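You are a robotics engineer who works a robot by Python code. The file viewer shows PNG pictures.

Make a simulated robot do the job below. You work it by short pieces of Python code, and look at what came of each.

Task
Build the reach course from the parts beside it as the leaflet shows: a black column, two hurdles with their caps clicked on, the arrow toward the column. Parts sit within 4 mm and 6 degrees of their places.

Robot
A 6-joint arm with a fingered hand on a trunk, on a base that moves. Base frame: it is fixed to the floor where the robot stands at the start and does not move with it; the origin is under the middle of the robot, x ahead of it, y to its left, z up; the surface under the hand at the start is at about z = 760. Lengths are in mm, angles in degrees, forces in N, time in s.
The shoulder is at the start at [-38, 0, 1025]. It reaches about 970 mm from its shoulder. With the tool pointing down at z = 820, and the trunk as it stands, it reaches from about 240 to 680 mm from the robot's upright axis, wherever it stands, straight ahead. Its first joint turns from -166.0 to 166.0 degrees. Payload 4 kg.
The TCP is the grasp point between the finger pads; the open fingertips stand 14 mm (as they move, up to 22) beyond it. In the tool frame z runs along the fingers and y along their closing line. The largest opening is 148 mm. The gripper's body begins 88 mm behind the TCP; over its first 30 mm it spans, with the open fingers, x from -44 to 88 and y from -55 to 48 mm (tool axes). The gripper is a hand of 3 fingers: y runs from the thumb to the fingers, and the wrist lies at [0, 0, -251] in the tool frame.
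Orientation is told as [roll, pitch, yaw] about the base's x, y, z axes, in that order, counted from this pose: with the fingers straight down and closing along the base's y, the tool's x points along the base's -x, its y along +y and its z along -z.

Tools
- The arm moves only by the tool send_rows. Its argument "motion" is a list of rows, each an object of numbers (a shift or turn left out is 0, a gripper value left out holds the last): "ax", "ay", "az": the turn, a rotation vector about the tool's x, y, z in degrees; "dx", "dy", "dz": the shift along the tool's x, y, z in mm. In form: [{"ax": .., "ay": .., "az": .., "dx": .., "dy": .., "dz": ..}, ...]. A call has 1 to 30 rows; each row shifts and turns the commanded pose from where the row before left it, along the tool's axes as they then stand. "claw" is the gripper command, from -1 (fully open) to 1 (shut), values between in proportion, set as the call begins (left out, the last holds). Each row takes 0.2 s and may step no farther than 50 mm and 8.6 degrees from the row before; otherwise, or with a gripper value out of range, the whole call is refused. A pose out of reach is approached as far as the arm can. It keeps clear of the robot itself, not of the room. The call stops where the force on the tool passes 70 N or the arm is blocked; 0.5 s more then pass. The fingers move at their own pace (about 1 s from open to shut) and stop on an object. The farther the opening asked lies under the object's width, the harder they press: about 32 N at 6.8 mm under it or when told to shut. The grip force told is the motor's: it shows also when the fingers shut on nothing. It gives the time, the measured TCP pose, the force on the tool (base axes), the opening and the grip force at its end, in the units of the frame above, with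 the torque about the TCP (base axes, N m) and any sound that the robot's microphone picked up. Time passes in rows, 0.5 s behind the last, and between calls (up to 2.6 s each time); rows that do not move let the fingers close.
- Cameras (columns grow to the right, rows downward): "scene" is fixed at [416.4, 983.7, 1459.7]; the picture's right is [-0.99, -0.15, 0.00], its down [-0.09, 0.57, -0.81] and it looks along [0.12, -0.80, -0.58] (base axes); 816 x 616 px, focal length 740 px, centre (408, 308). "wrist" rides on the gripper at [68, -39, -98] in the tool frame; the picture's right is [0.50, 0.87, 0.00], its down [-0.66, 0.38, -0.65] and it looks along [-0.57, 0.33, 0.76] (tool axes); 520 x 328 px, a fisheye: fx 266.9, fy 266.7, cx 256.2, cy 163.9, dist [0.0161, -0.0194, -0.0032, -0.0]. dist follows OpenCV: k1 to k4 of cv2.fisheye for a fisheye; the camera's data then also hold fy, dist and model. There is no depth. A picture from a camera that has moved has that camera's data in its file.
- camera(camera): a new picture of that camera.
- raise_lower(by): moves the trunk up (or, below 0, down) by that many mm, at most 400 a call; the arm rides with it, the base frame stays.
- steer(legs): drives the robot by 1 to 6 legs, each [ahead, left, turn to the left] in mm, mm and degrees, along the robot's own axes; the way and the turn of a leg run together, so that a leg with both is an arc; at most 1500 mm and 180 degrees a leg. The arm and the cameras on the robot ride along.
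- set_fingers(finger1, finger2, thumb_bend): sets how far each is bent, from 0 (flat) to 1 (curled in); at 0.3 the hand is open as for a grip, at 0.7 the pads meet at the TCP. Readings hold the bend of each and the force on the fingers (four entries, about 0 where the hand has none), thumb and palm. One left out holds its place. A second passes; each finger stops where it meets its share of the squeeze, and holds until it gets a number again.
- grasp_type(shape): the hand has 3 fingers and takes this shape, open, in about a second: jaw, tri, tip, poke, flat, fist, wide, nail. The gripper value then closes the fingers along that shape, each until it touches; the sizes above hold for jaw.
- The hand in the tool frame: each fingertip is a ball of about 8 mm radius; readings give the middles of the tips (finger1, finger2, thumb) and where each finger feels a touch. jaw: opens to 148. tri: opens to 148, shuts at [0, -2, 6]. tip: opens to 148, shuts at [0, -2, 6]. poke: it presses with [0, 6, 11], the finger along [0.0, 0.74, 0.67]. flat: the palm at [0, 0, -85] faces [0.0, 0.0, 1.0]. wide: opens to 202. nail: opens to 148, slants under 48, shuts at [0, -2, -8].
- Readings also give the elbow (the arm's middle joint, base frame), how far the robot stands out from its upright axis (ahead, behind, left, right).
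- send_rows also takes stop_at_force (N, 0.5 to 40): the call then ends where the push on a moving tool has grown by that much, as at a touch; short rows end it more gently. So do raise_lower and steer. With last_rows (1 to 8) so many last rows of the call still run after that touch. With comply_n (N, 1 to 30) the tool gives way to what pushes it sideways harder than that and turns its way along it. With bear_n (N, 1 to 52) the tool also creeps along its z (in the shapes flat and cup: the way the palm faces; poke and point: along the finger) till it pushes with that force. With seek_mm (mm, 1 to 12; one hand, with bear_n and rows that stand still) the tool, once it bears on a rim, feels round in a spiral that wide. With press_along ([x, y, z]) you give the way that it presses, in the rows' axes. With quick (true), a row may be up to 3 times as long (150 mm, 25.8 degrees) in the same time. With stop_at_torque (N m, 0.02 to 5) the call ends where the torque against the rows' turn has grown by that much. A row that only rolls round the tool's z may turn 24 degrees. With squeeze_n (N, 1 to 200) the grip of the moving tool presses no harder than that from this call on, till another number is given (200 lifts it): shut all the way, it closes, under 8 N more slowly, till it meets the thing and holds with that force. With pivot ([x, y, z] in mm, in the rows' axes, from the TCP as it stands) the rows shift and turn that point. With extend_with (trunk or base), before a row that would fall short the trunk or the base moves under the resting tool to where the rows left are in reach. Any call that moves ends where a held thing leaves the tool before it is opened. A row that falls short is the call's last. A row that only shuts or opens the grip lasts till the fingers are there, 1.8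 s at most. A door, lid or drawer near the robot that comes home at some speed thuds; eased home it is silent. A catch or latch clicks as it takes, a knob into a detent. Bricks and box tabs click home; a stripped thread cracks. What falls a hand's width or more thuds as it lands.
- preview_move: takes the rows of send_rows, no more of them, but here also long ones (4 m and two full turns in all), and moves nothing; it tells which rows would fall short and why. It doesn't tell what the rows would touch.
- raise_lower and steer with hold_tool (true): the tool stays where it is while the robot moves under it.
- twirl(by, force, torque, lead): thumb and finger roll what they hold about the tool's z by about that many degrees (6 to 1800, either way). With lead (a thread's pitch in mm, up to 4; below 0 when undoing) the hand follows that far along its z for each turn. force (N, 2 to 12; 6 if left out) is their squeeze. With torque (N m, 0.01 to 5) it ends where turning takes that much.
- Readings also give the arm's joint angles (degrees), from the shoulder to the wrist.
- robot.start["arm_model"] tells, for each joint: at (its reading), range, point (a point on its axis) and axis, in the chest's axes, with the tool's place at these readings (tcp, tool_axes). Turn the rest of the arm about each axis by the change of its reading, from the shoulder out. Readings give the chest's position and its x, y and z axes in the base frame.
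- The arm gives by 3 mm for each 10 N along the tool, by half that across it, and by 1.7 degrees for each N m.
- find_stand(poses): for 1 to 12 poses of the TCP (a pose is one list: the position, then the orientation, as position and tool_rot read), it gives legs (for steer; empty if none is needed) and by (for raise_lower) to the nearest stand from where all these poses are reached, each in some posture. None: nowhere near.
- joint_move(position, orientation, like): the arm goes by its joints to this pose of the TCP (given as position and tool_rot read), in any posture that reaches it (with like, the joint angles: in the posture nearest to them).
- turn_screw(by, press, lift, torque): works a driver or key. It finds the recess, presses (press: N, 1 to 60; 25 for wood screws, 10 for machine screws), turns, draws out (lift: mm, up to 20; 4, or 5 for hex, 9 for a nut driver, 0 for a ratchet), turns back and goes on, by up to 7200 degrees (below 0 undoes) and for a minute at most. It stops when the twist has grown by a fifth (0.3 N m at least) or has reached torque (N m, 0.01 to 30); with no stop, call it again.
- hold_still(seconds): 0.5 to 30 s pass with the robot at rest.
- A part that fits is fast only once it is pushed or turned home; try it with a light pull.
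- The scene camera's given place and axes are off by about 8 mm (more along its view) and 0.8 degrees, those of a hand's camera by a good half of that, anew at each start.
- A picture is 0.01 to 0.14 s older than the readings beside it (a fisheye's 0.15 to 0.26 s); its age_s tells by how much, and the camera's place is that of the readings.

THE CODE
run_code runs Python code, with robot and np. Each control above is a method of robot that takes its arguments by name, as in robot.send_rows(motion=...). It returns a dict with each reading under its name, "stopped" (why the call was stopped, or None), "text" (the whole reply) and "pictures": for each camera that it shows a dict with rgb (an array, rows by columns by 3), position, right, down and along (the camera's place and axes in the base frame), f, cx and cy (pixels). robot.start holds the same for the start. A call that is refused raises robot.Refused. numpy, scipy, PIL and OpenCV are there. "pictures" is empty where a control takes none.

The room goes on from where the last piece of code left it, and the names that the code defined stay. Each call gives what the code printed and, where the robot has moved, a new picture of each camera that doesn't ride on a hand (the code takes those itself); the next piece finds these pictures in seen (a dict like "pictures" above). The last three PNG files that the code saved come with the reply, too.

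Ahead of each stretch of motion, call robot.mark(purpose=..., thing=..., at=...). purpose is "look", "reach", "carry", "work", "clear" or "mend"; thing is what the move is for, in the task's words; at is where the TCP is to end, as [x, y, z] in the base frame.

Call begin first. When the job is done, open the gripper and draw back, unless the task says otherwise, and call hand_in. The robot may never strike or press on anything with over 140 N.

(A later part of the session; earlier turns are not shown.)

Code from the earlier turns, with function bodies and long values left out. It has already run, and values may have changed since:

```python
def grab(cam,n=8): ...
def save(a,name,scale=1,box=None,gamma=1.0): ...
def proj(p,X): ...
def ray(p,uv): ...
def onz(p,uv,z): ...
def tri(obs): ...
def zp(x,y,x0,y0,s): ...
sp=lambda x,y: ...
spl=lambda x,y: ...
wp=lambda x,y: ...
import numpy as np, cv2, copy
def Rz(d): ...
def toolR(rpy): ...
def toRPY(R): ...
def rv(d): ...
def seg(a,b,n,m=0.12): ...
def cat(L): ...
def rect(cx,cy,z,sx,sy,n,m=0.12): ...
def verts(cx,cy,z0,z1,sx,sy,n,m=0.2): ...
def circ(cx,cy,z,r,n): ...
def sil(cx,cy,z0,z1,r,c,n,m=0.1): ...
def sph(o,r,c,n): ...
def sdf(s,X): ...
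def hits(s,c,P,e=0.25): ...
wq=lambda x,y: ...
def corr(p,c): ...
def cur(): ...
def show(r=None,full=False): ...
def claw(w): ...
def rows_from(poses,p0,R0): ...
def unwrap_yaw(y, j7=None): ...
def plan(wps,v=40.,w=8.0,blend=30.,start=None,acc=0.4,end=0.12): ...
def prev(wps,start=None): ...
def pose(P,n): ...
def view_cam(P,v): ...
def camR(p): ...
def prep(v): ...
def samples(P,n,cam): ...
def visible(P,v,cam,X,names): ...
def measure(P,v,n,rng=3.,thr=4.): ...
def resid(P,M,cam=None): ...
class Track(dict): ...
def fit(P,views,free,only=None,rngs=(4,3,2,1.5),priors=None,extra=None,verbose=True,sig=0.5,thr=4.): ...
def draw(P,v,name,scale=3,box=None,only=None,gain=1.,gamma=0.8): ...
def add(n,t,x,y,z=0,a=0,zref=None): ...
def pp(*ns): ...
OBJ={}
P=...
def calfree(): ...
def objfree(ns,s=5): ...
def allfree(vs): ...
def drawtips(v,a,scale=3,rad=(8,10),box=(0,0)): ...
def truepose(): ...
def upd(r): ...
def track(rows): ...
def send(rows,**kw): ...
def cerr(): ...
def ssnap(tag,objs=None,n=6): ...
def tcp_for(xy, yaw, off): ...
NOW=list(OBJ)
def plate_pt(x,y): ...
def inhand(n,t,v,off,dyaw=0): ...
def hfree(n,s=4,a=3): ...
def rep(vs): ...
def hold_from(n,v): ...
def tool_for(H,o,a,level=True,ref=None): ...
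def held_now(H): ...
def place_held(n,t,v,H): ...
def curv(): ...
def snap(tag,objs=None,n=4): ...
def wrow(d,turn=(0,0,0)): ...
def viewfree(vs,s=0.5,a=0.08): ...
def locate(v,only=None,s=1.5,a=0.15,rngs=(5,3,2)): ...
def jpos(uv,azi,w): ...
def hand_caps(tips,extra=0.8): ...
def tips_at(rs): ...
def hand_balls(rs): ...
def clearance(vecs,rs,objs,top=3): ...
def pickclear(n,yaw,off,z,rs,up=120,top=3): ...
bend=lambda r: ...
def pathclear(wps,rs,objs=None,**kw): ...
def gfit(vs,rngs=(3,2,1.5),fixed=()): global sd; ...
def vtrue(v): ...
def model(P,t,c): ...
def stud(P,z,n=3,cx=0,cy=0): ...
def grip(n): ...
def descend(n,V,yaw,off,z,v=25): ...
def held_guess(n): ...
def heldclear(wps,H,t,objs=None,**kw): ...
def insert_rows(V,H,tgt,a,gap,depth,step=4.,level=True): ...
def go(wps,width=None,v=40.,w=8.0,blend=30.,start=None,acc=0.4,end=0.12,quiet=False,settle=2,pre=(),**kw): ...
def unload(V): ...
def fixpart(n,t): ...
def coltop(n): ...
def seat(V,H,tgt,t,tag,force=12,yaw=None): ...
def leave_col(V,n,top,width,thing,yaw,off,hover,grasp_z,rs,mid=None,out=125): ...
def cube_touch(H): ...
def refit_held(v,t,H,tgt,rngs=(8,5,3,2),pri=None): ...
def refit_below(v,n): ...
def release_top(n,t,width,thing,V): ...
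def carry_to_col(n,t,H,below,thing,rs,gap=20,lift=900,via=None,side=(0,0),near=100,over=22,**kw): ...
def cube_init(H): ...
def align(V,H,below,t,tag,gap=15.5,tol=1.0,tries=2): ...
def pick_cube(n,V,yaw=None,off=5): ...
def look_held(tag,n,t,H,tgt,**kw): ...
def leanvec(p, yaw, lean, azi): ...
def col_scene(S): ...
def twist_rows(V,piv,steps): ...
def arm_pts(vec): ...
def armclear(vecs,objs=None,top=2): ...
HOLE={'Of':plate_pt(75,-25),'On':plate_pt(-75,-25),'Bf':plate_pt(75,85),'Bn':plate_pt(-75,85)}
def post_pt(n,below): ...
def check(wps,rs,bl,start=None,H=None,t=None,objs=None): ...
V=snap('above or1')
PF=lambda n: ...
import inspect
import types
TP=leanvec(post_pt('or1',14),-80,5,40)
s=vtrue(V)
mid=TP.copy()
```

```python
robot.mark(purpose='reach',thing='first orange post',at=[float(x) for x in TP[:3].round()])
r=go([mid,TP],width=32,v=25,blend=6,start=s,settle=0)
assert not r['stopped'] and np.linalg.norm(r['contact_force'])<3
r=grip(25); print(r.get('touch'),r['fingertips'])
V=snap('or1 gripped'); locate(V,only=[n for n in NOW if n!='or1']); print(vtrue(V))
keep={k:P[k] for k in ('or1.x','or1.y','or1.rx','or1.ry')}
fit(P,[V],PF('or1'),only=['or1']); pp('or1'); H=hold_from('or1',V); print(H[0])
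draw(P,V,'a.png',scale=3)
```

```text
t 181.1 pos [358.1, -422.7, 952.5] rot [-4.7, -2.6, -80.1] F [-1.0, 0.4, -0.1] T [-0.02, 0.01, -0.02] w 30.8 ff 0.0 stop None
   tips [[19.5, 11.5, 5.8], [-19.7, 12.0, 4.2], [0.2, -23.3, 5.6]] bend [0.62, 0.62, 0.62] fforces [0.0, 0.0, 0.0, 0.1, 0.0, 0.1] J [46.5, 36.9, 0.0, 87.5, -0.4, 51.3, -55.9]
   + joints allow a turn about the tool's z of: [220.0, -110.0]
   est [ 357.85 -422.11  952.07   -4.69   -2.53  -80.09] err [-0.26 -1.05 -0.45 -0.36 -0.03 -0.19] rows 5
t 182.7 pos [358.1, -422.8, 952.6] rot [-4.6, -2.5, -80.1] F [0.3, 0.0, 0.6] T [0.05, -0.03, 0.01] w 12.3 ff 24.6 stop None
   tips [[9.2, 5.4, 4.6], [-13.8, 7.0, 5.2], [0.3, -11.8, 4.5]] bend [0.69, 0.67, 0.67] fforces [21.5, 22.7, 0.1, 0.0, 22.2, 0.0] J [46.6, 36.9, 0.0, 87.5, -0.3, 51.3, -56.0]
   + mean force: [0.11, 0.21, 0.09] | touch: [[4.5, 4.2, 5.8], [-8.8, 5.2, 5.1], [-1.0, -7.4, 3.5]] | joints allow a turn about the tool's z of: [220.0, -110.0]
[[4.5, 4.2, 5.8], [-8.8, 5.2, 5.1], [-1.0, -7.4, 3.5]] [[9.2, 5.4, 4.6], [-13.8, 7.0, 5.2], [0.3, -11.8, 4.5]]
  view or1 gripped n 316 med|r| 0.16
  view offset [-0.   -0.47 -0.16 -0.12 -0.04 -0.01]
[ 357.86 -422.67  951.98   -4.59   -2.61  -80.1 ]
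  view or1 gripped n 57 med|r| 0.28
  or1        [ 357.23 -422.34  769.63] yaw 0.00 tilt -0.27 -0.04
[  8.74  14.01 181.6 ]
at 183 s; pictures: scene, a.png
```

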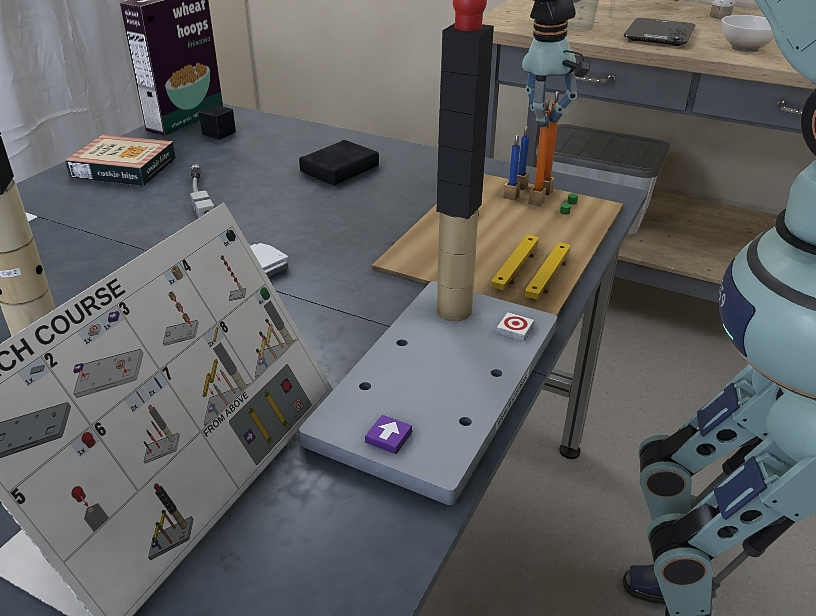

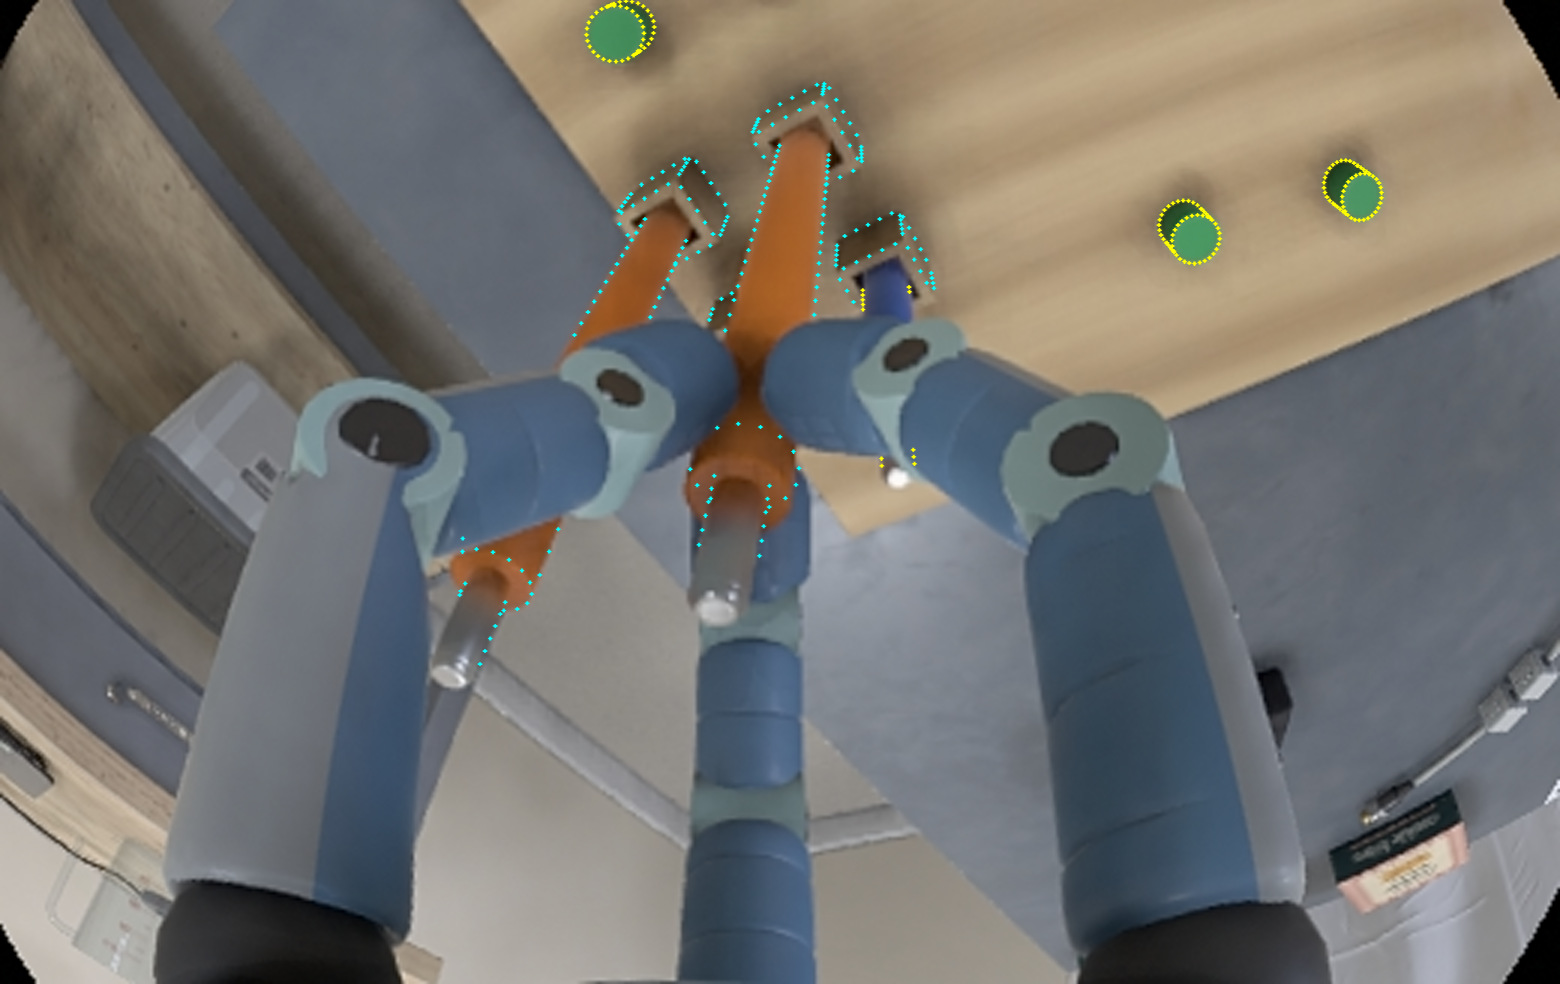

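```python
print({k:round(float(v),2) for k,v in P.items() if k.split('.')[0] in('post','pin','hol','hold','hole','pl')})
NOW.remove('or1'); s=vtrue(V)
o=pose(P,'or1')[0]; H=(H[0],toolR(s[3:]).T@np.eye(3))
Of=np.r_[HOLE['Of'][:2],790.2]
pts=[([o[0],o[1],o[2]+45],0),([o[0]-2,o[1]+15,835],0),([335,-200,840],15),([335,20,840],40),([355,105,840],50),([430,165,840],55),([540,150,835],55),([Of[0],Of[1],815],55)]
wps=[tool_for(H,p,a) for p,a in pts]
for w in wps: print(w)
check(wps,12,30,start=s,H=H,t='orange',objs=[n for n in NOW if n!='hor1'])
check(wps[1:],12,30,start=wps[0],H=H,t='orange')
rows,Q=plan(wps,start=s,blend=30); print(len(rows)); print(np.array(Q).round(1))
```

```text
{'post.r': 7.91, 'pin.r': 3.94, 'pin.h': 22.01, 'hold.s': 25.76, 'hold.h': 29.54, 'pl.w': 219.71, 'pl.l': 399.99, 'pl.sx': 40.07, 'pl.sy': -135.09, 'pl.tx': -61.99, 'pl.ty': -134.95, 'pl.ay': 154.77, 'pl.p': 45.81, 'pl.y1': -25.14, 'pl.y2': 84.87, 'pl.hr': 8.2}
[ 357.86 -422.67  996.98   -4.59   -2.61  -80.1 ]
[ 355.86 -407.67 1017.35   -4.59   -2.61  -80.1 ]
[ 335.7  -200.16 1022.35   -4.59   -2.61  -65.1 ]
[ 335.7    20.15 1022.35   -4.59   -2.61  -40.1 ]
[ 355.67  105.27 1022.35   -4.59   -2.61  -30.1 ]
[ 430.64  165.33 1022.35   -4.59   -2.61  -25.1 ]
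[ 540.64  150.33 1017.35   -4.59   -2.61  -25.1 ]
[552.19 114.86 997.35  -4.59  -2.61 -25.1 ]
hand [(28.2, 'f2', 'or2'), (30.5, 'th', 'c5'), (33.7, 'th', 'c4')] | arm [(45.5, 'knobT'), (58.8, 'c8')] | held [(33.0, 'hor2'), (34.3, 'hbl1'), (38.4, 'or2')] | every row is in reach
hand [(30.5, 'th', 'c5'), (33.7, 'th', 'c4'), (39.1, 'th', 'c6')] | arm [(45.5, 'knobT'), (58.8, 'c8')] | held [(19.8, 'hor1'), (39.6, 'target2'), (40.5, 'bl1')] | every row is in reach
24
[[ 357.9 -422.7  965.8   -4.6   -2.6  -80.1]
 [ 357.6 -420.9  993.3   -4.6   -2.6  -80.1]
 [ 354.6 -394.6 1016.6   -4.6   -2.6  -79.1]
 [ 350.9 -356.5 1018.6   -4.6   -2.6  -76.4]
 [ 347.2 -318.3 1019.5   -4.6   -2.6  -73.6]
 [ 343.5 -280.1 1020.4   -4.6   -2.6  -70.9]
 [ 339.8 -241.9 1021.3   -4.6   -2.6  -68.1]
 [ 336.6 -203.6 1022.1   -4.6   -2.6  -65.1]
 [ 335.7 -165.3 1022.4   -4.6   -2.6  -61.1]
 [ 335.7 -126.9 1022.4   -4.6   -2.6  -56.8]
 [ 335.7  -88.5 1022.4   -4.6   -2.6  -52.4]
 [ 335.7  -50.1 1022.4   -4.6   -2.6  -48.1]
 [ 335.7  -11.7 1022.4   -4.6   -2.6  -43.7]
 [ 338.3   26.6 1022.4   -4.6   -2.6  -39.3]
 [ 346.    64.2 1022.4   -4.6   -2.6  -34.9]
 [ 358.4  100.3 1022.4   -4.6   -2.6  -30.8]
 [ 384.3  128.2 1022.4   -4.6   -2.6  -28.2]
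 [ 414.6  151.8 1022.3   -4.6   -2.6  -26.2]
 [ 451.1  162.  1021.4   -4.6   -2.6  -25.1]
 [ 489.1  157.4 1019.7   -4.6   -2.6  -25.1]
 [ 526.7  150.7 1017.1   -4.6   -2.6  -25.1]
 [ 546.3  132.9 1007.5   -4.6   -2.6  -25.1]
 [ 550.9  118.7  999.5   -4.6   -2.6  -25.1]
 [ 552.2  114.9  997.4   -4.6   -2.6  -25.1]]
at 183 s; pictures: scene
```

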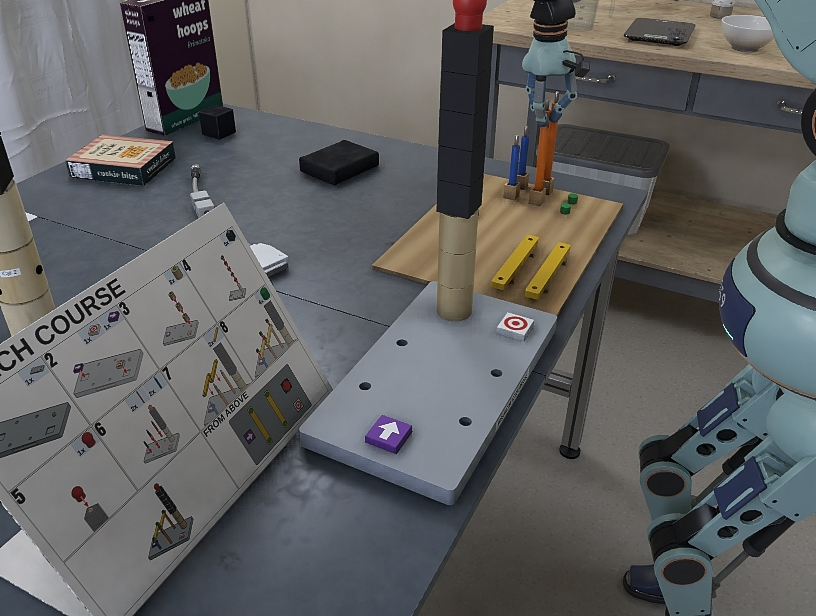

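```python
pts=[([o[0],o[1],o[2]+62],0),([335,-200,840],15),([332,20,840],40),([352,105,840],50),([430,168,840],55),([540,152,835],55),([Of[0],Of[1],815],55)]
wps=[tool_for(H,p,a) for p,a in pts]
robot.mark(purpose='carry',thing='first orange post to its hole',at=[552,115,955])
r=go(wps,v=32,blend=18,start=s,acc=0.3,settle=3)
print(r.get('touch'))
V=snap('or1 over Of'); place_held('held','orange',V,H); locate(V,only=NOW,s=2.5); print(vtrue(V)); place_held('held','orange',V,H)
draw(P,V,'a.png',3)
```

```text
t 190.3 pos [551.9, 117.1, 999.1] rot [-4.7, -2.9, -25.2] F [0.1, 0.8, 0.6] T [0.0, -0.01, 0.01] w 11.7 ff 25.1 stop None
   tips [[9.2, 5.4, 4.6], [-13.1, 8.4, 4.7], [0.3, -11.8, 4.5]] bend [0.69, 0.67, 0.67] fforces [22.6, 24.8, 0.0, 0.0, 21.4, 0.0] J [-14.2, 33.9, 0.0, 80.8, -8.2, 59.6, -46.3]
   + mean force: [0.07, 0.15, -0.56] | touch: [[4.9, 5.0, 5.1], [-9.4, 5.9, 5.0], [-1.1, -6.3, 3.9]] | joints allow a turn about the tool's z of: [220.0, -120.0]
   est [551.28 116.47 999.03  -4.69  -2.85 -25.21] err [-0.91  1.61  1.68 -0.1  -0.24 -0.11] rows 30
[[4.9, 5.0, 5.1], [-9.4, 5.9, 5.0], [-1.1, -6.3, 3.9]]
  view or1 over Of n 286 med|r| 0.21
  view offset [-0.07  0.03  0.34 -0.1  -0.02 -0.13]
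[551.21 116.5  999.37  -4.77  -2.91 -25.33]
at 190 s; pictures: scene, a.png
```

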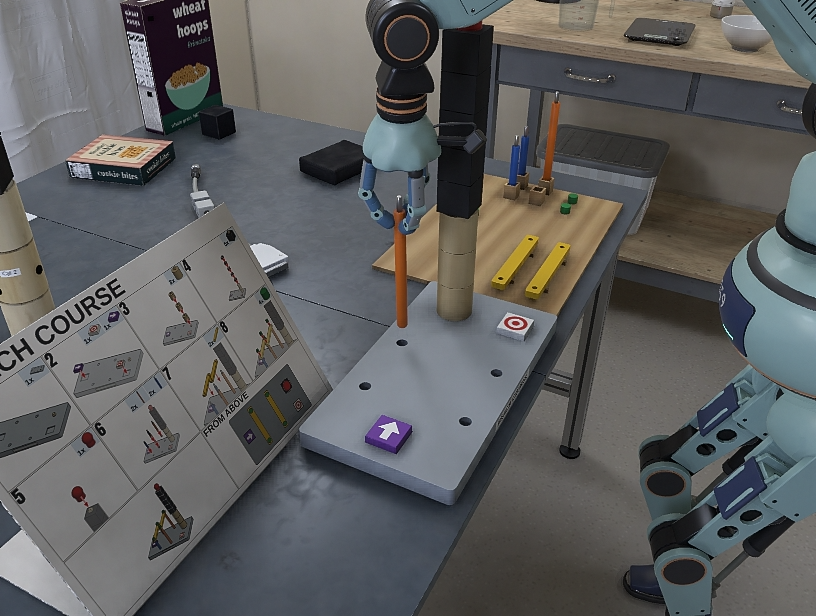

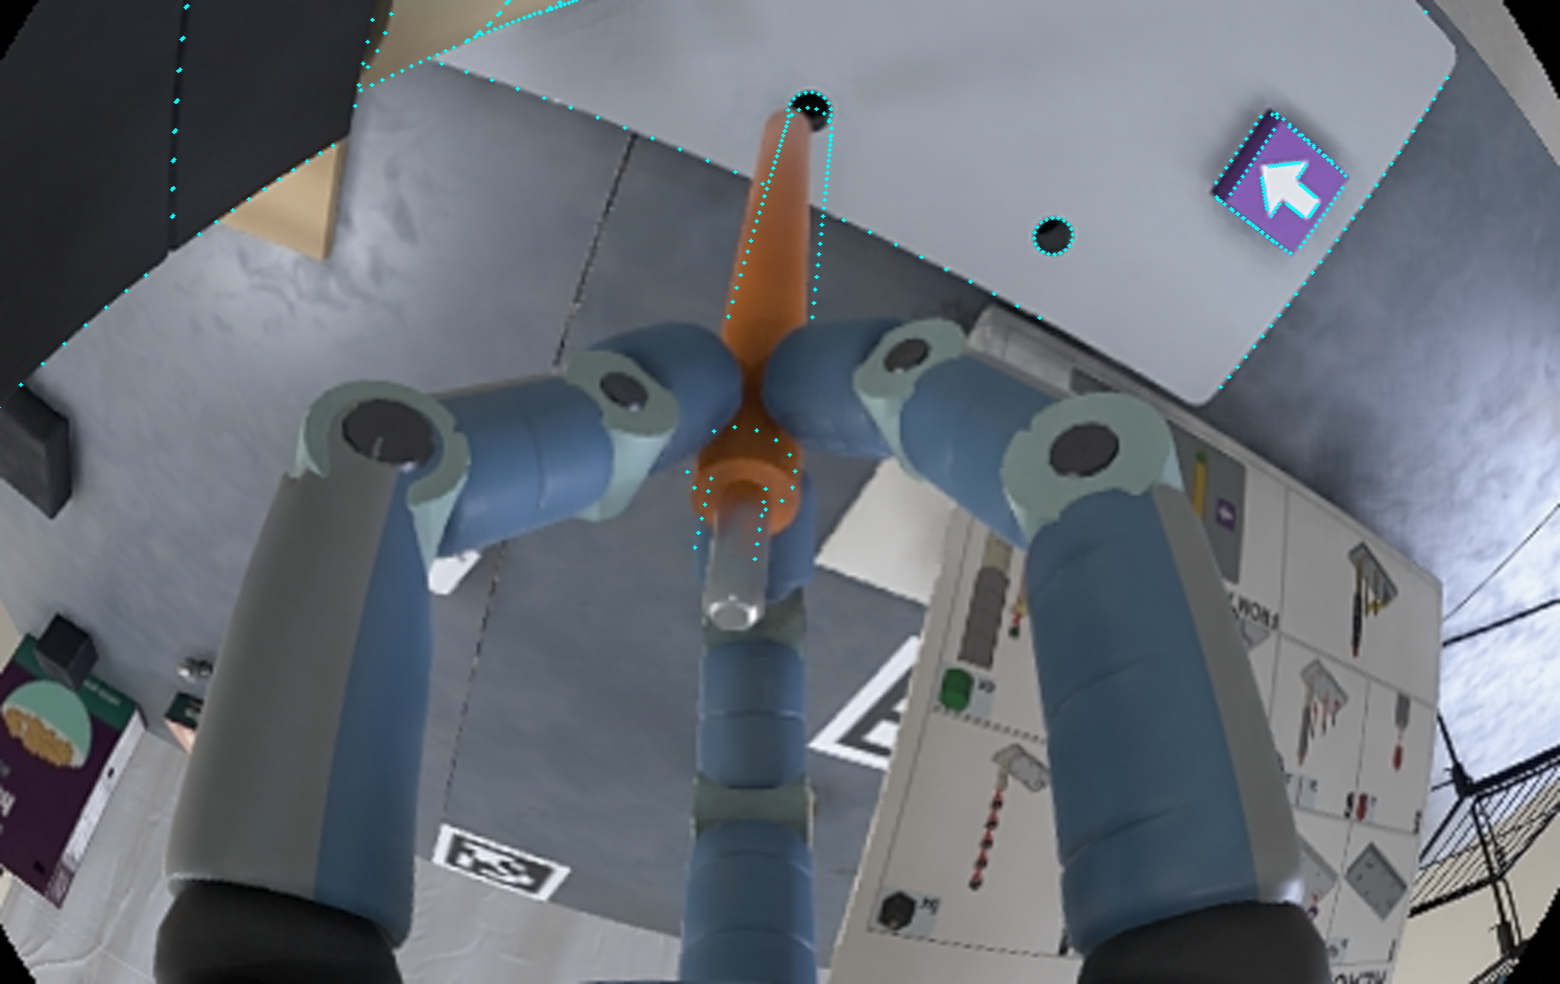

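```python
S=ssnap('s or1 over Of',objs=NOW+['held'])
print(S.keys()); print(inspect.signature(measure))
P['held.rx']=0.;
# rough init: bottom 8 mm toward the picture's left
cam=view_cam(P,V); print(type(cam), cam.keys() if isinstance(cam,dict) else cam)
draw(P,S,'b.png',6,box=(360,180,450,360))
save(S['rgb'] if 'rgb' in S else S['img'],'c.png',10,box=(375,300,430,355))
```

```text
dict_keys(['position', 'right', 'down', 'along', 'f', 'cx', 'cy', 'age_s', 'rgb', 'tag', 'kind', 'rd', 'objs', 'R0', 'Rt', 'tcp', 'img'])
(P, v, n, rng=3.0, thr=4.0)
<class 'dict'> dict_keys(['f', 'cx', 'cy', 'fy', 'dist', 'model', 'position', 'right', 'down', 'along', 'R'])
at 190 s; pictures: b.png, c.png
```

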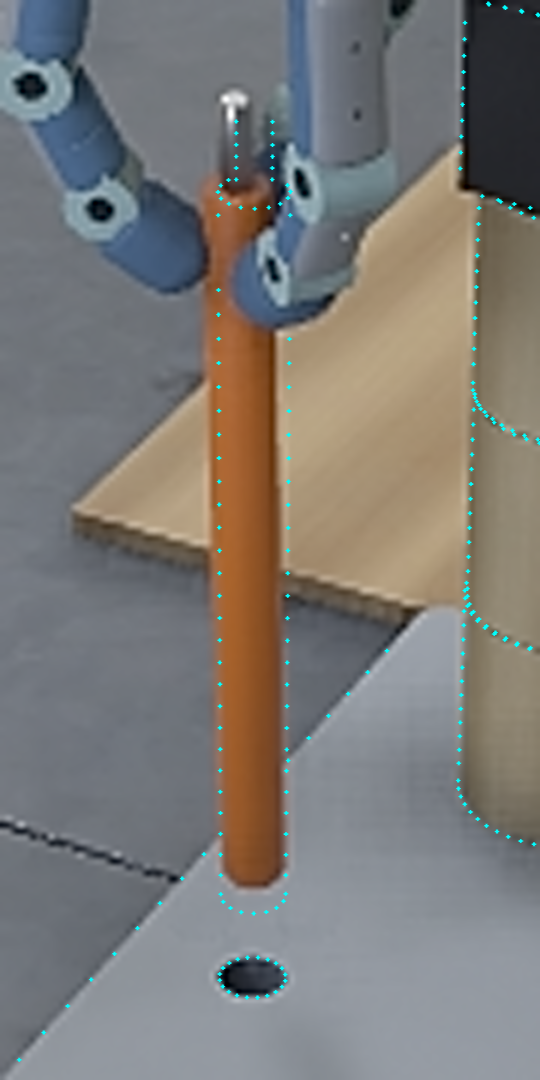

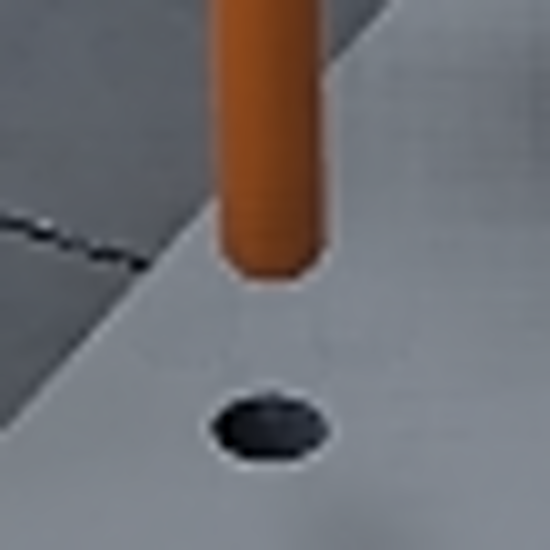

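```python
def set_axis(n,bot,top):
    d=np.array(top)-np.array(bot); d/=np.linalg.norm(d)
    P.update({n+'.x':bot[0],n+'.y':bot[1],n+'.z':bot[2],n+'.a':0.,n+'.rx':-np.degrees(np.arcsin(d[1])),n+'.ry':np.degrees(np.arctan2(d[0],d[2]))})
cw=view_cam(P,V); cs=view_cam(P,S)
b=tri([(cw,np.array([787/3,128/3])),(cs,np.array([375+27.2-0.5,300+24.5-0.5]))]); t=tri([(cw,np.array([745/3,497/3])),(cs,np.array([360+237/6-0.5,180+190/6-0.5]))]); print(b,t)
```

```text
(array([551.91, 108.5 , 819.5 ]), [np.float64(0.43637565850098003), np.float64(0.43637565850110177)]) (array([ 554.81,  117.41, 1009.06]), [np.float64(0.04350206591724436), np.float64(0.04350206591740189)])
at 190 s; pictures: none, as the robot has not moved
```

```python
set_axis('held',b[0],t[0]); V['skip']=()
CS0={k:P[k] for k in P if k.startswith('cs')}; print(CS0)
def scene_local(S,only):
    fit(P,[S],{'cs3':0.1,'cs4':0.1},only=only,rngs=(2,1.5))
scene_local(S,['plate','c1','c2','c3','c4','c5','arrow2','target2']); print({k:P[k]-CS0[k] for k in CS0})
fr={'held.x':3,'held.y':3,'held.z':3,'held.rx':2,'held.ry':2,'orange.h':3,'post.r':0.3}
fit(P,[V,S],fr,only=['held'],rngs=(4,3,2,1.5)); pp('held'); print(P['orange.h'],P['post.r'])
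draw(P,V,'a.png',6,box=(200,20,330,220)); draw(P,S,'b.png',6,box=(360,180,450,360))
```

```text
{'cs0': np.float64(2.778334693381661), 'cs1': np.float64(-7.596813653580655), 'cs2': np.float64(6.589496199283427), 'cs3': np.float64(0.5460178189510313), 'cs4': np.float64(0.2095882433148986), 'cs5': np.float64(-0.3243436478257913)}
  view s or1 over Of n 789 med|r| 0.20
{'cs0': np.float64(0.0), 'cs1': np.float64(0.0), 'cs2': np.float64(0.0), 'cs3': np.float64(0.005391741847509568), 'cs4': np.float64(0.007010719752713862), 'cs5': np.float64(0.0)}
  view or1 over Of n 80 med|r| 0.22
  view s or1 over Of n 88 med|r| 0.18
  held       [552.06 108.09 819.28] yaw 0.00 tilt -2.76 0.80
190.54484274888307 7.892250229249696
at 190 s; pictures: a.png, b.png
```

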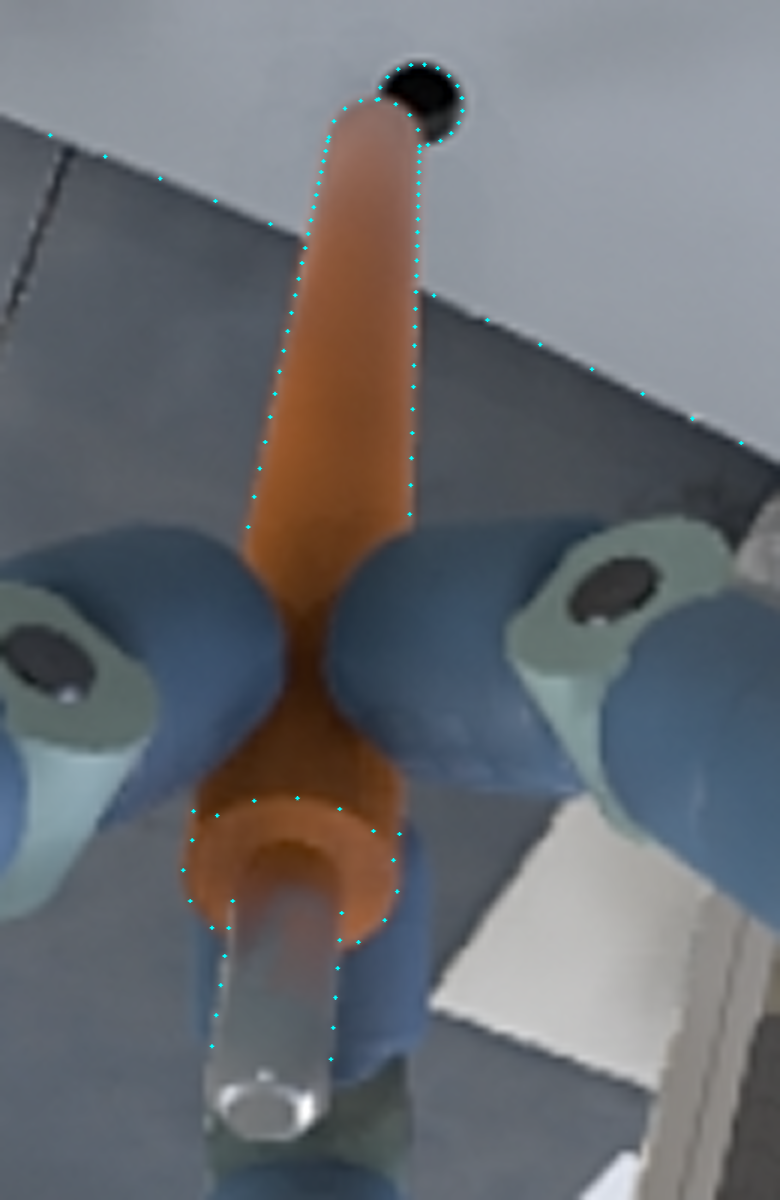

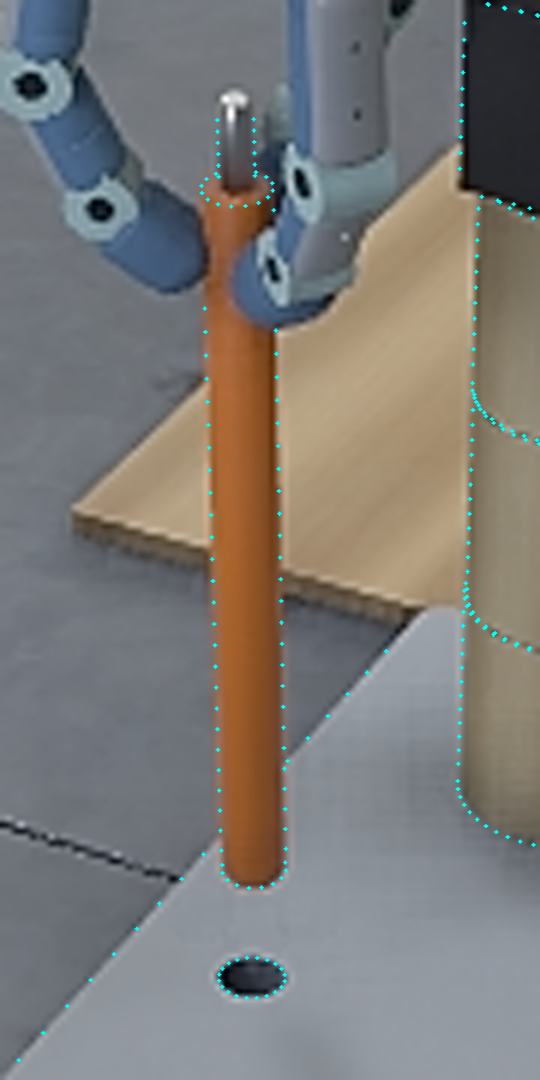

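```python
def post_H(n,V):
    """hold of a round post with its yaw tied to the tool's"""
    return hold_from(n,V)
H=hold_from('held',V); print(H[0], np.degrees(np.arccos(abs(H[1][2,2]))))
T1=tool_for(H,Of+[0,0,7],0); T2=tool_for(H,Of+[0,0,-22],0); print(T1,T2)
a,b_,c,ok=check([T1,T2],16,5,start=vtrue(V))
if b_[0][0]>15 and a[0][0]>15 and ok:
    r=go([T1],v=10,w=1.5,acc=0.6,end=0.3,start=vtrue(V),settle=3)
def look_post(tag,t,H,tgt,only=None,sc=True,dr=True):
    v=snap(tag); place_held('held',t,v,H); locate(v,only=only or NOW,s=2.5)
    e=vtrue(v); Rt=toolR(e[3:]); o=e[:3]+Rt@H[0]; ax=(Rt@H[1])[:,2]; set_axis('held',o,o+ax)
    s_=ssnap('s '+tag,objs=NOW+['held'])
    fit(P,[v,s_] if sc else [v],{'held.x':3,'held.y':3,'held.z':1,'held.rx':2,'held.ry':2},only=['held'],rngs=(5,4,3,2,1.5)); pp('held')
    H2=hold_from('held',v); print('  off',pose(P,'held')[0]-tgt,'in tool',H2[0])
    if dr:
        cw=view_cam(P,v); u=proj(cw,np.array([tgt]))[0]; x0=int(np.clip(u[0]-60,0,400)); y0=int(np.clip(u[1]-25,0,130)); draw(P,v,'a.png',6,box=(x0,y0,x0+120,y0+195))
        u=proj(view_cam(P,s_),np.array([tgt]))[0]; draw(P,s_,'b.png',7,box=(int(u[0]-40),int(u[1]-140),int(u[0]+40),int(u[1]+15)))
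    return v,s_,H2
V,S,H=look_post('or1 near Of','orange',H,Of)
```

```text
[  4.79   7.77 180.06] 3.120987125211764
[548.19 114.26 977.46  -1.93  -2.45 -25.49] [548.19 114.26 948.46  -1.93  -2.45 -25.49]
hand [(24.7, 'th', 'c4'), (25.5, 'th', 'c5'), (30.6, 'th', 'c3')] | arm [(28.1, 'c8'), (28.9, 'knobT')] | held None | every row is in reach
t 192.2 pos [547.4, 114.3, 977.5] rot [-1.7, -2.1, -25.2] F [0.3, 1.2, -0.6] T [-0.01, -0.02, -0.04] w 11.8 ff 25.0 stop None
   tips [[9.2, 5.4, 4.6], [-13.1, 8.4, 4.7], [0.3, -11.8, 4.5]] bend [0.69, 0.67, 0.67] fforces [22.6, 25.6, 0.0, 0.0, 20.3, 0.0] J [-12.9, 33.9, 0.0, 84.6, -5.3, 54.2, -48.9]
   + mean force: [-0.16, -0.13, -0.43] | touch: [[4.6, 4.1, 5.1], [-8.5, 6.3, 4.7], [-1.0, -6.3, 4.8]] | joints allow a turn about the tool's z of: [220.0, -120.0]
   est [547.86 113.64 977.5   -1.74  -2.14 -25.21] err [-0.33 -0.62  0.04  0.2   0.31  0.27] rows 4
  view or1 near Of n 298 med|r| 0.20
  view offset [-0.6   0.8   0.21 -0.22 -0.11 -0.2 ]
  view or1 near Of n 81 med|r| 0.23
  view s or1 near Of n 89 med|r| 0.19
  held       [551.36 114.67 797.5 ] yaw 0.00 tilt -0.02 -0.26
  off [-0.18  0.14  7.3 ] in tool [  3.74   7.91 180.05]
at 192 s; pictures: scene, a.png, b.png
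```

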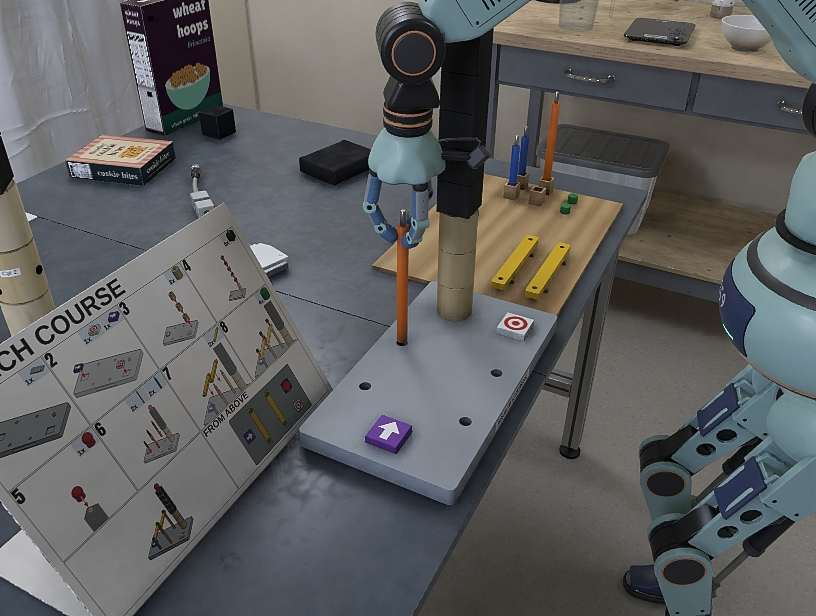

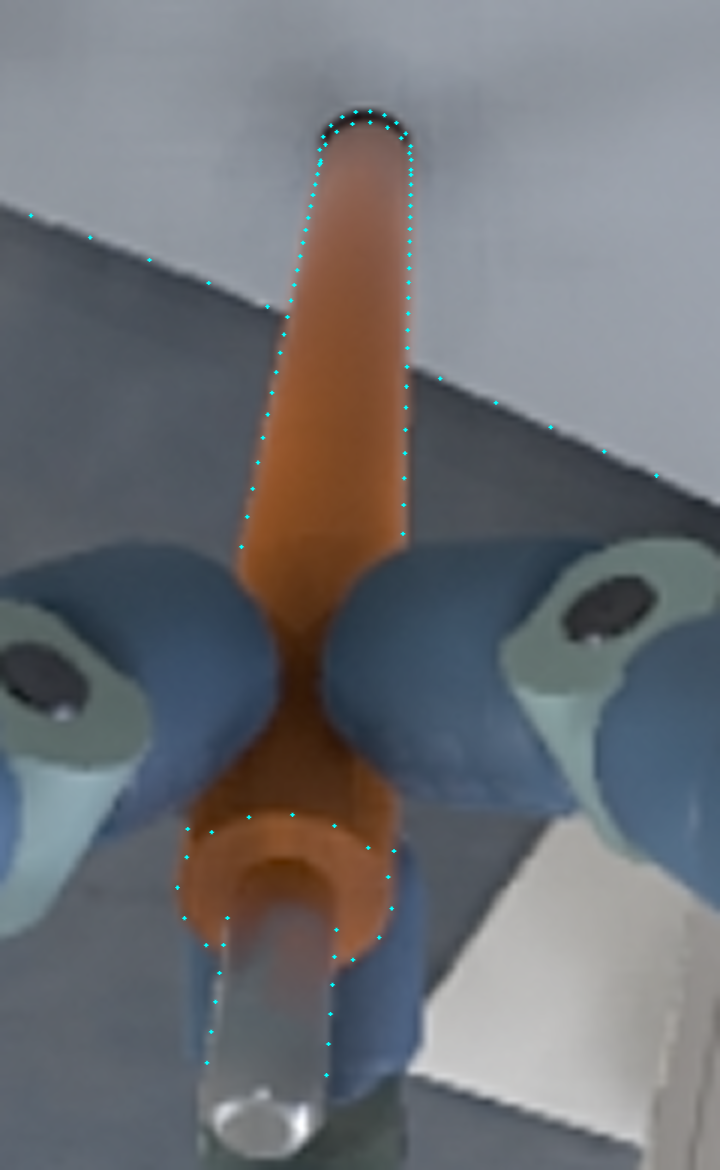

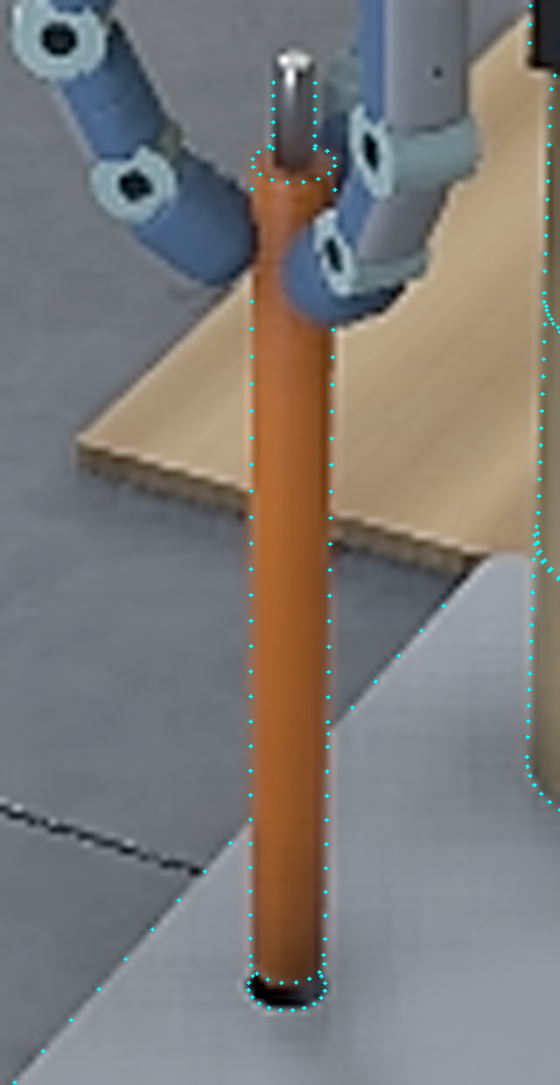

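```python
def down_rows(V,dxy,depth,step=4.):
    s=vtrue(V); R=toolR(s[3:]); m=int(np.ceil(depth/step))
    return rows_from([(s[:3]+[dxy[0],dxy[1],-depth*(i+1)/m],R) for i in range(m)],s[:3],R)
r=send(down_rows(V,Of[:2]-pose(P,'held')[0][:2],36),stop_at_force=7); show(r)
V,S,H=look_post('or1 in Of','orange',H,Of)
```

```text
t 194.5 pos [547.9, 113.6, 950.1] rot [-1.7, -2.1, -25.2] F [0.2, 0.0, 1.9] T [0.01, 0.0, 0.0] w 11.7 ff 23.4 stop stopped in row 9: the force on the tool changed by as much as was asked; the commanded pose now lies on the row's line, as far along as the tool got
   tips [[9.2, 5.4, 4.6], [-13.1, 8.4, 4.7], [0.3, -11.8, 4.5]] bend [0.69, 0.67, 0.67] fforces [20.9, 24.3, 0.0, 0.0, 18.9, 0.0] J [-12.8, 36.1, 0.0, 85.6, -5.5, 51.0, -48.5]
   + touch: [[4.4, 3.4, 5.0], [-8.3, 5.7, 4.6], [-0.9, -6.7, 5.2]] | joints allow a turn about the tool's z of: [220.0, -120.0] | stopped in row 9: the force on the tool changed by as much as was asked; the commanded pose now lies on the row's line, as far along as the tool got
  view or1 in Of n 285 med|r| 0.21
  view offset [-0.11  0.84 -0.18 -0.19 -0.16 -0.21]
  view or1 in Of n 66 med|r| 0.20
  view s or1 in Of n 72 med|r| 0.18
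  held       [551.59 114.29 770.27] yaw 0.00 tilt -0.04 -0.43
  off [  0.05  -0.24 -19.93] in tool [  3.46   7.68 179.95]
at 195 s; pictures: scene, a.png, b.png
```

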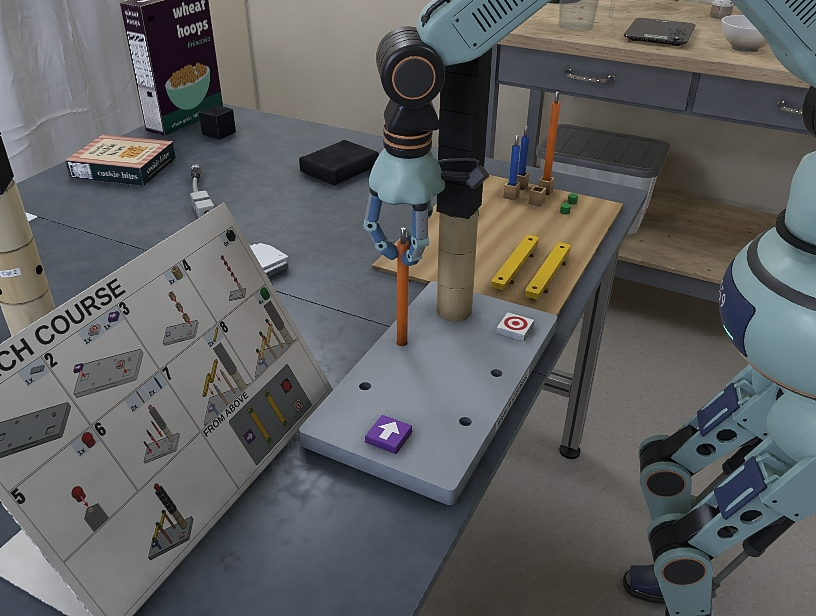

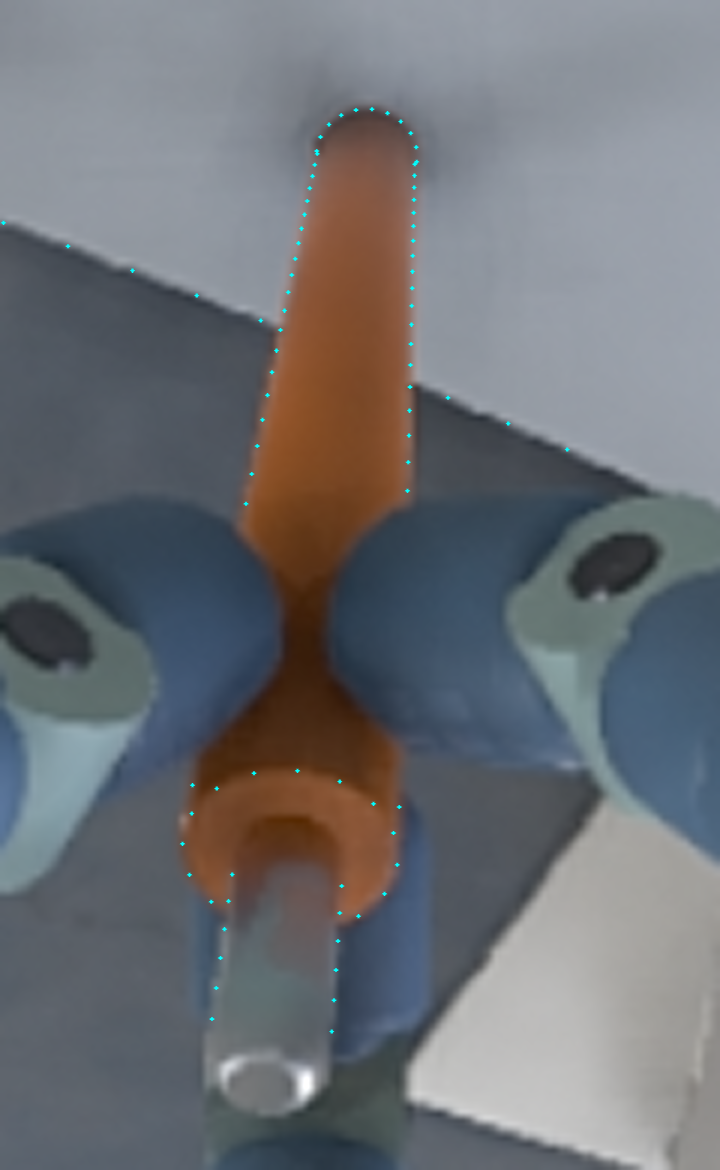

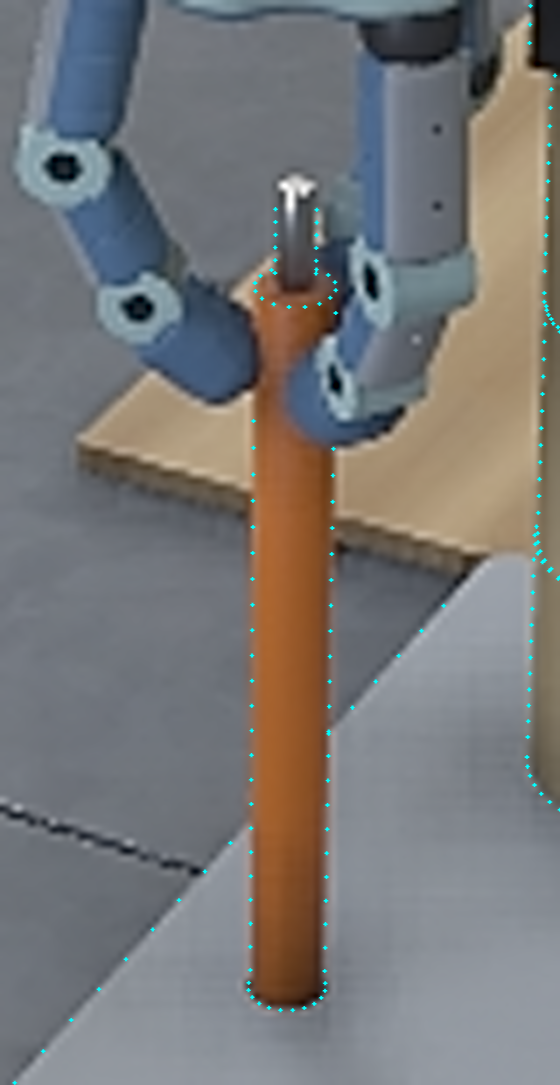

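```python
o,R=pose(P,'held'); add('pOf','orange',*o,0.); P['pOf.rx']=P['held.rx'];P['pOf.ry']=P['held.ry']; NOW.append('pOf')
s=vtrue(V)
g2=post_pt('or2',14); print(g2)
up=s.copy(); up[2]=1022; up[0]+=2
w1=[up]; w2=[[535,150,1026,-25],[430,168,1026,-25],[352,105,1026,-28],[332,20,1026,-35],[335,-300,1026,-55],[g2[0],g2[1],1007,-60]]
check([up],28,5,start=s); a,b_,c,ok=check(w1+w2,28,25,start=s)
rows,Q=plan(w1+w2,v=40,blend=22,start=s); print(len(rows)); print(np.array(Q)[:6].round(1))
```

```text
[ 340.45 -473.64  946.17]
hand [(7.4, 'f2', 'pOf'), (18.6, 'th', 'c4'), (18.9, 'th', 'c5')] | arm [(29.2, 'knobT'), (31.8, 'c8')] | held None | every row is in reach
hand [(7.4, 'f2', 'pOf'), (18.5, 'f2', 'or2'), (18.6, 'th', 'c4')] | arm [(29.3, 'knobT'), (32.2, 'c8')] | held None | every row is in reach
25
[[ 547.6  114.2  964.6   -1.8   -2.4  -25.4]
 [ 548.4  114.2  993.    -1.8   -2.4  -25.4]
 [ 542.8  130.3 1023.7   -1.    -1.3  -25.2]
 [ 513.6  153.7 1026.    -0.    -0.   -25. ]
 [ 474.7  160.3 1026.     0.     0.   -25. ]
 [ 435.6  164.5 1026.     0.     0.   -25.1]]
at 195 s; pictures: scene
```

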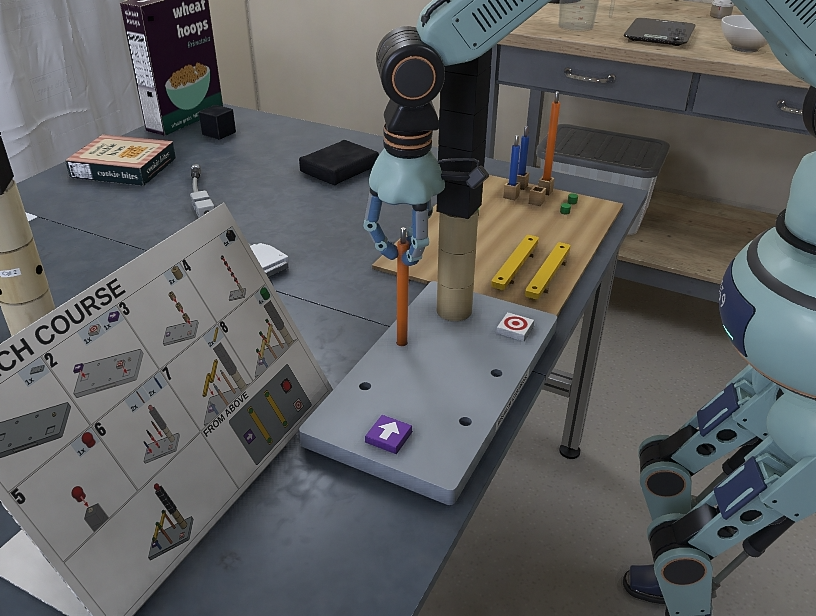

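```python
up[2]=1015
robot.mark(purpose='clear',thing='first orange post',at=[float(x) for x in up[:3].round()])
r=go([up],width=38,v=30,start=s,pre=[{},{}],settle=0,squeeze_n=200,end=0.5)
assert not r['stopped']
robot.mark(purpose='reach',thing='second orange post',at=[340,-474,952])
r=go(w2,v=42,blend=30)
V=snap('above or2'); locate(V,s=2.5); print(vtrue(V))
fit(P,[V],PF('or2'),only=['or2']); pp('or2'); draw(P,V,'a.png',3)
S=ssnap('s after or1'); draw(P,S,'b.png',5,box=(360,180,500,360))
```

```text
t 196.9 pos [549.4, 114.6, 1012.8] rot [-1.8, -2.3, -25.3] F [0.1, -0.6, 0.0] T [0.01, -0.03, -0.02] w 39.7 ff 0.0 stop None
   tips [[22.0, 14.4, 5.8], [-23.9, 14.0, 4.9], [0.4, -27.2, 5.2]] bend [0.6, 0.6, 0.59] fforces [0.1, 0.0, 0.0, 0.0, 0.1, 0.0] J [-12.9, 31.5, 0.0, 82.4, -5.0, 58.7, -49.3]
   + joints allow a turn about the tool's z of: [220.0, -120.0]
   est [ 549.8   114.27 1013.07   -1.76   -2.29  -25.25] err [ 0.6   0.04 -1.93  0.07  0.07  0.19] rows 4
t 202.0 pos [343.7, -474.0, 1008.1] rot [-0.1, 0.0, -59.8] F [0.1, 0.0, 0.3] T [0.02, 0.0, 0.0] w 39.7 ff 0.2 stop None
   tips [[22.0, 14.4, 5.8], [-23.9, 14.0, 4.9], [0.4, -27.2, 5.2]] bend [0.6, 0.6, 0.59] fforces [0.0, 0.0, 0.0, 0.0, 0.0, 0.0] J [53.8, 37.3, 0.0, 77.4, 6.2, 61.4, -86.7]
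   + mean force: [0.2, 0.05, -0.47] | joints allow a turn about the tool's z of: [260.0, -80.0]
   est [ 343.23 -474.75 1008.02   -0.11   -0.01  -59.82] err [ 2.78 -1.11  1.02 -0.11 -0.01  0.18] rows 23
  view above or2 n 408 med|r| 0.22
  view offset [-0.78  1.39 -1.56  0.1  -0.17 -0.01]
[ 342.45 -473.35 1006.46    0.09   -0.01  -59.83]
  view above or2 n 77 med|r| 0.17
  or2        [ 340.49 -473.23  769.63] yaw 0.00 tilt 0.11 -0.03
at 202 s; pictures: scene, a.png, b.png
```

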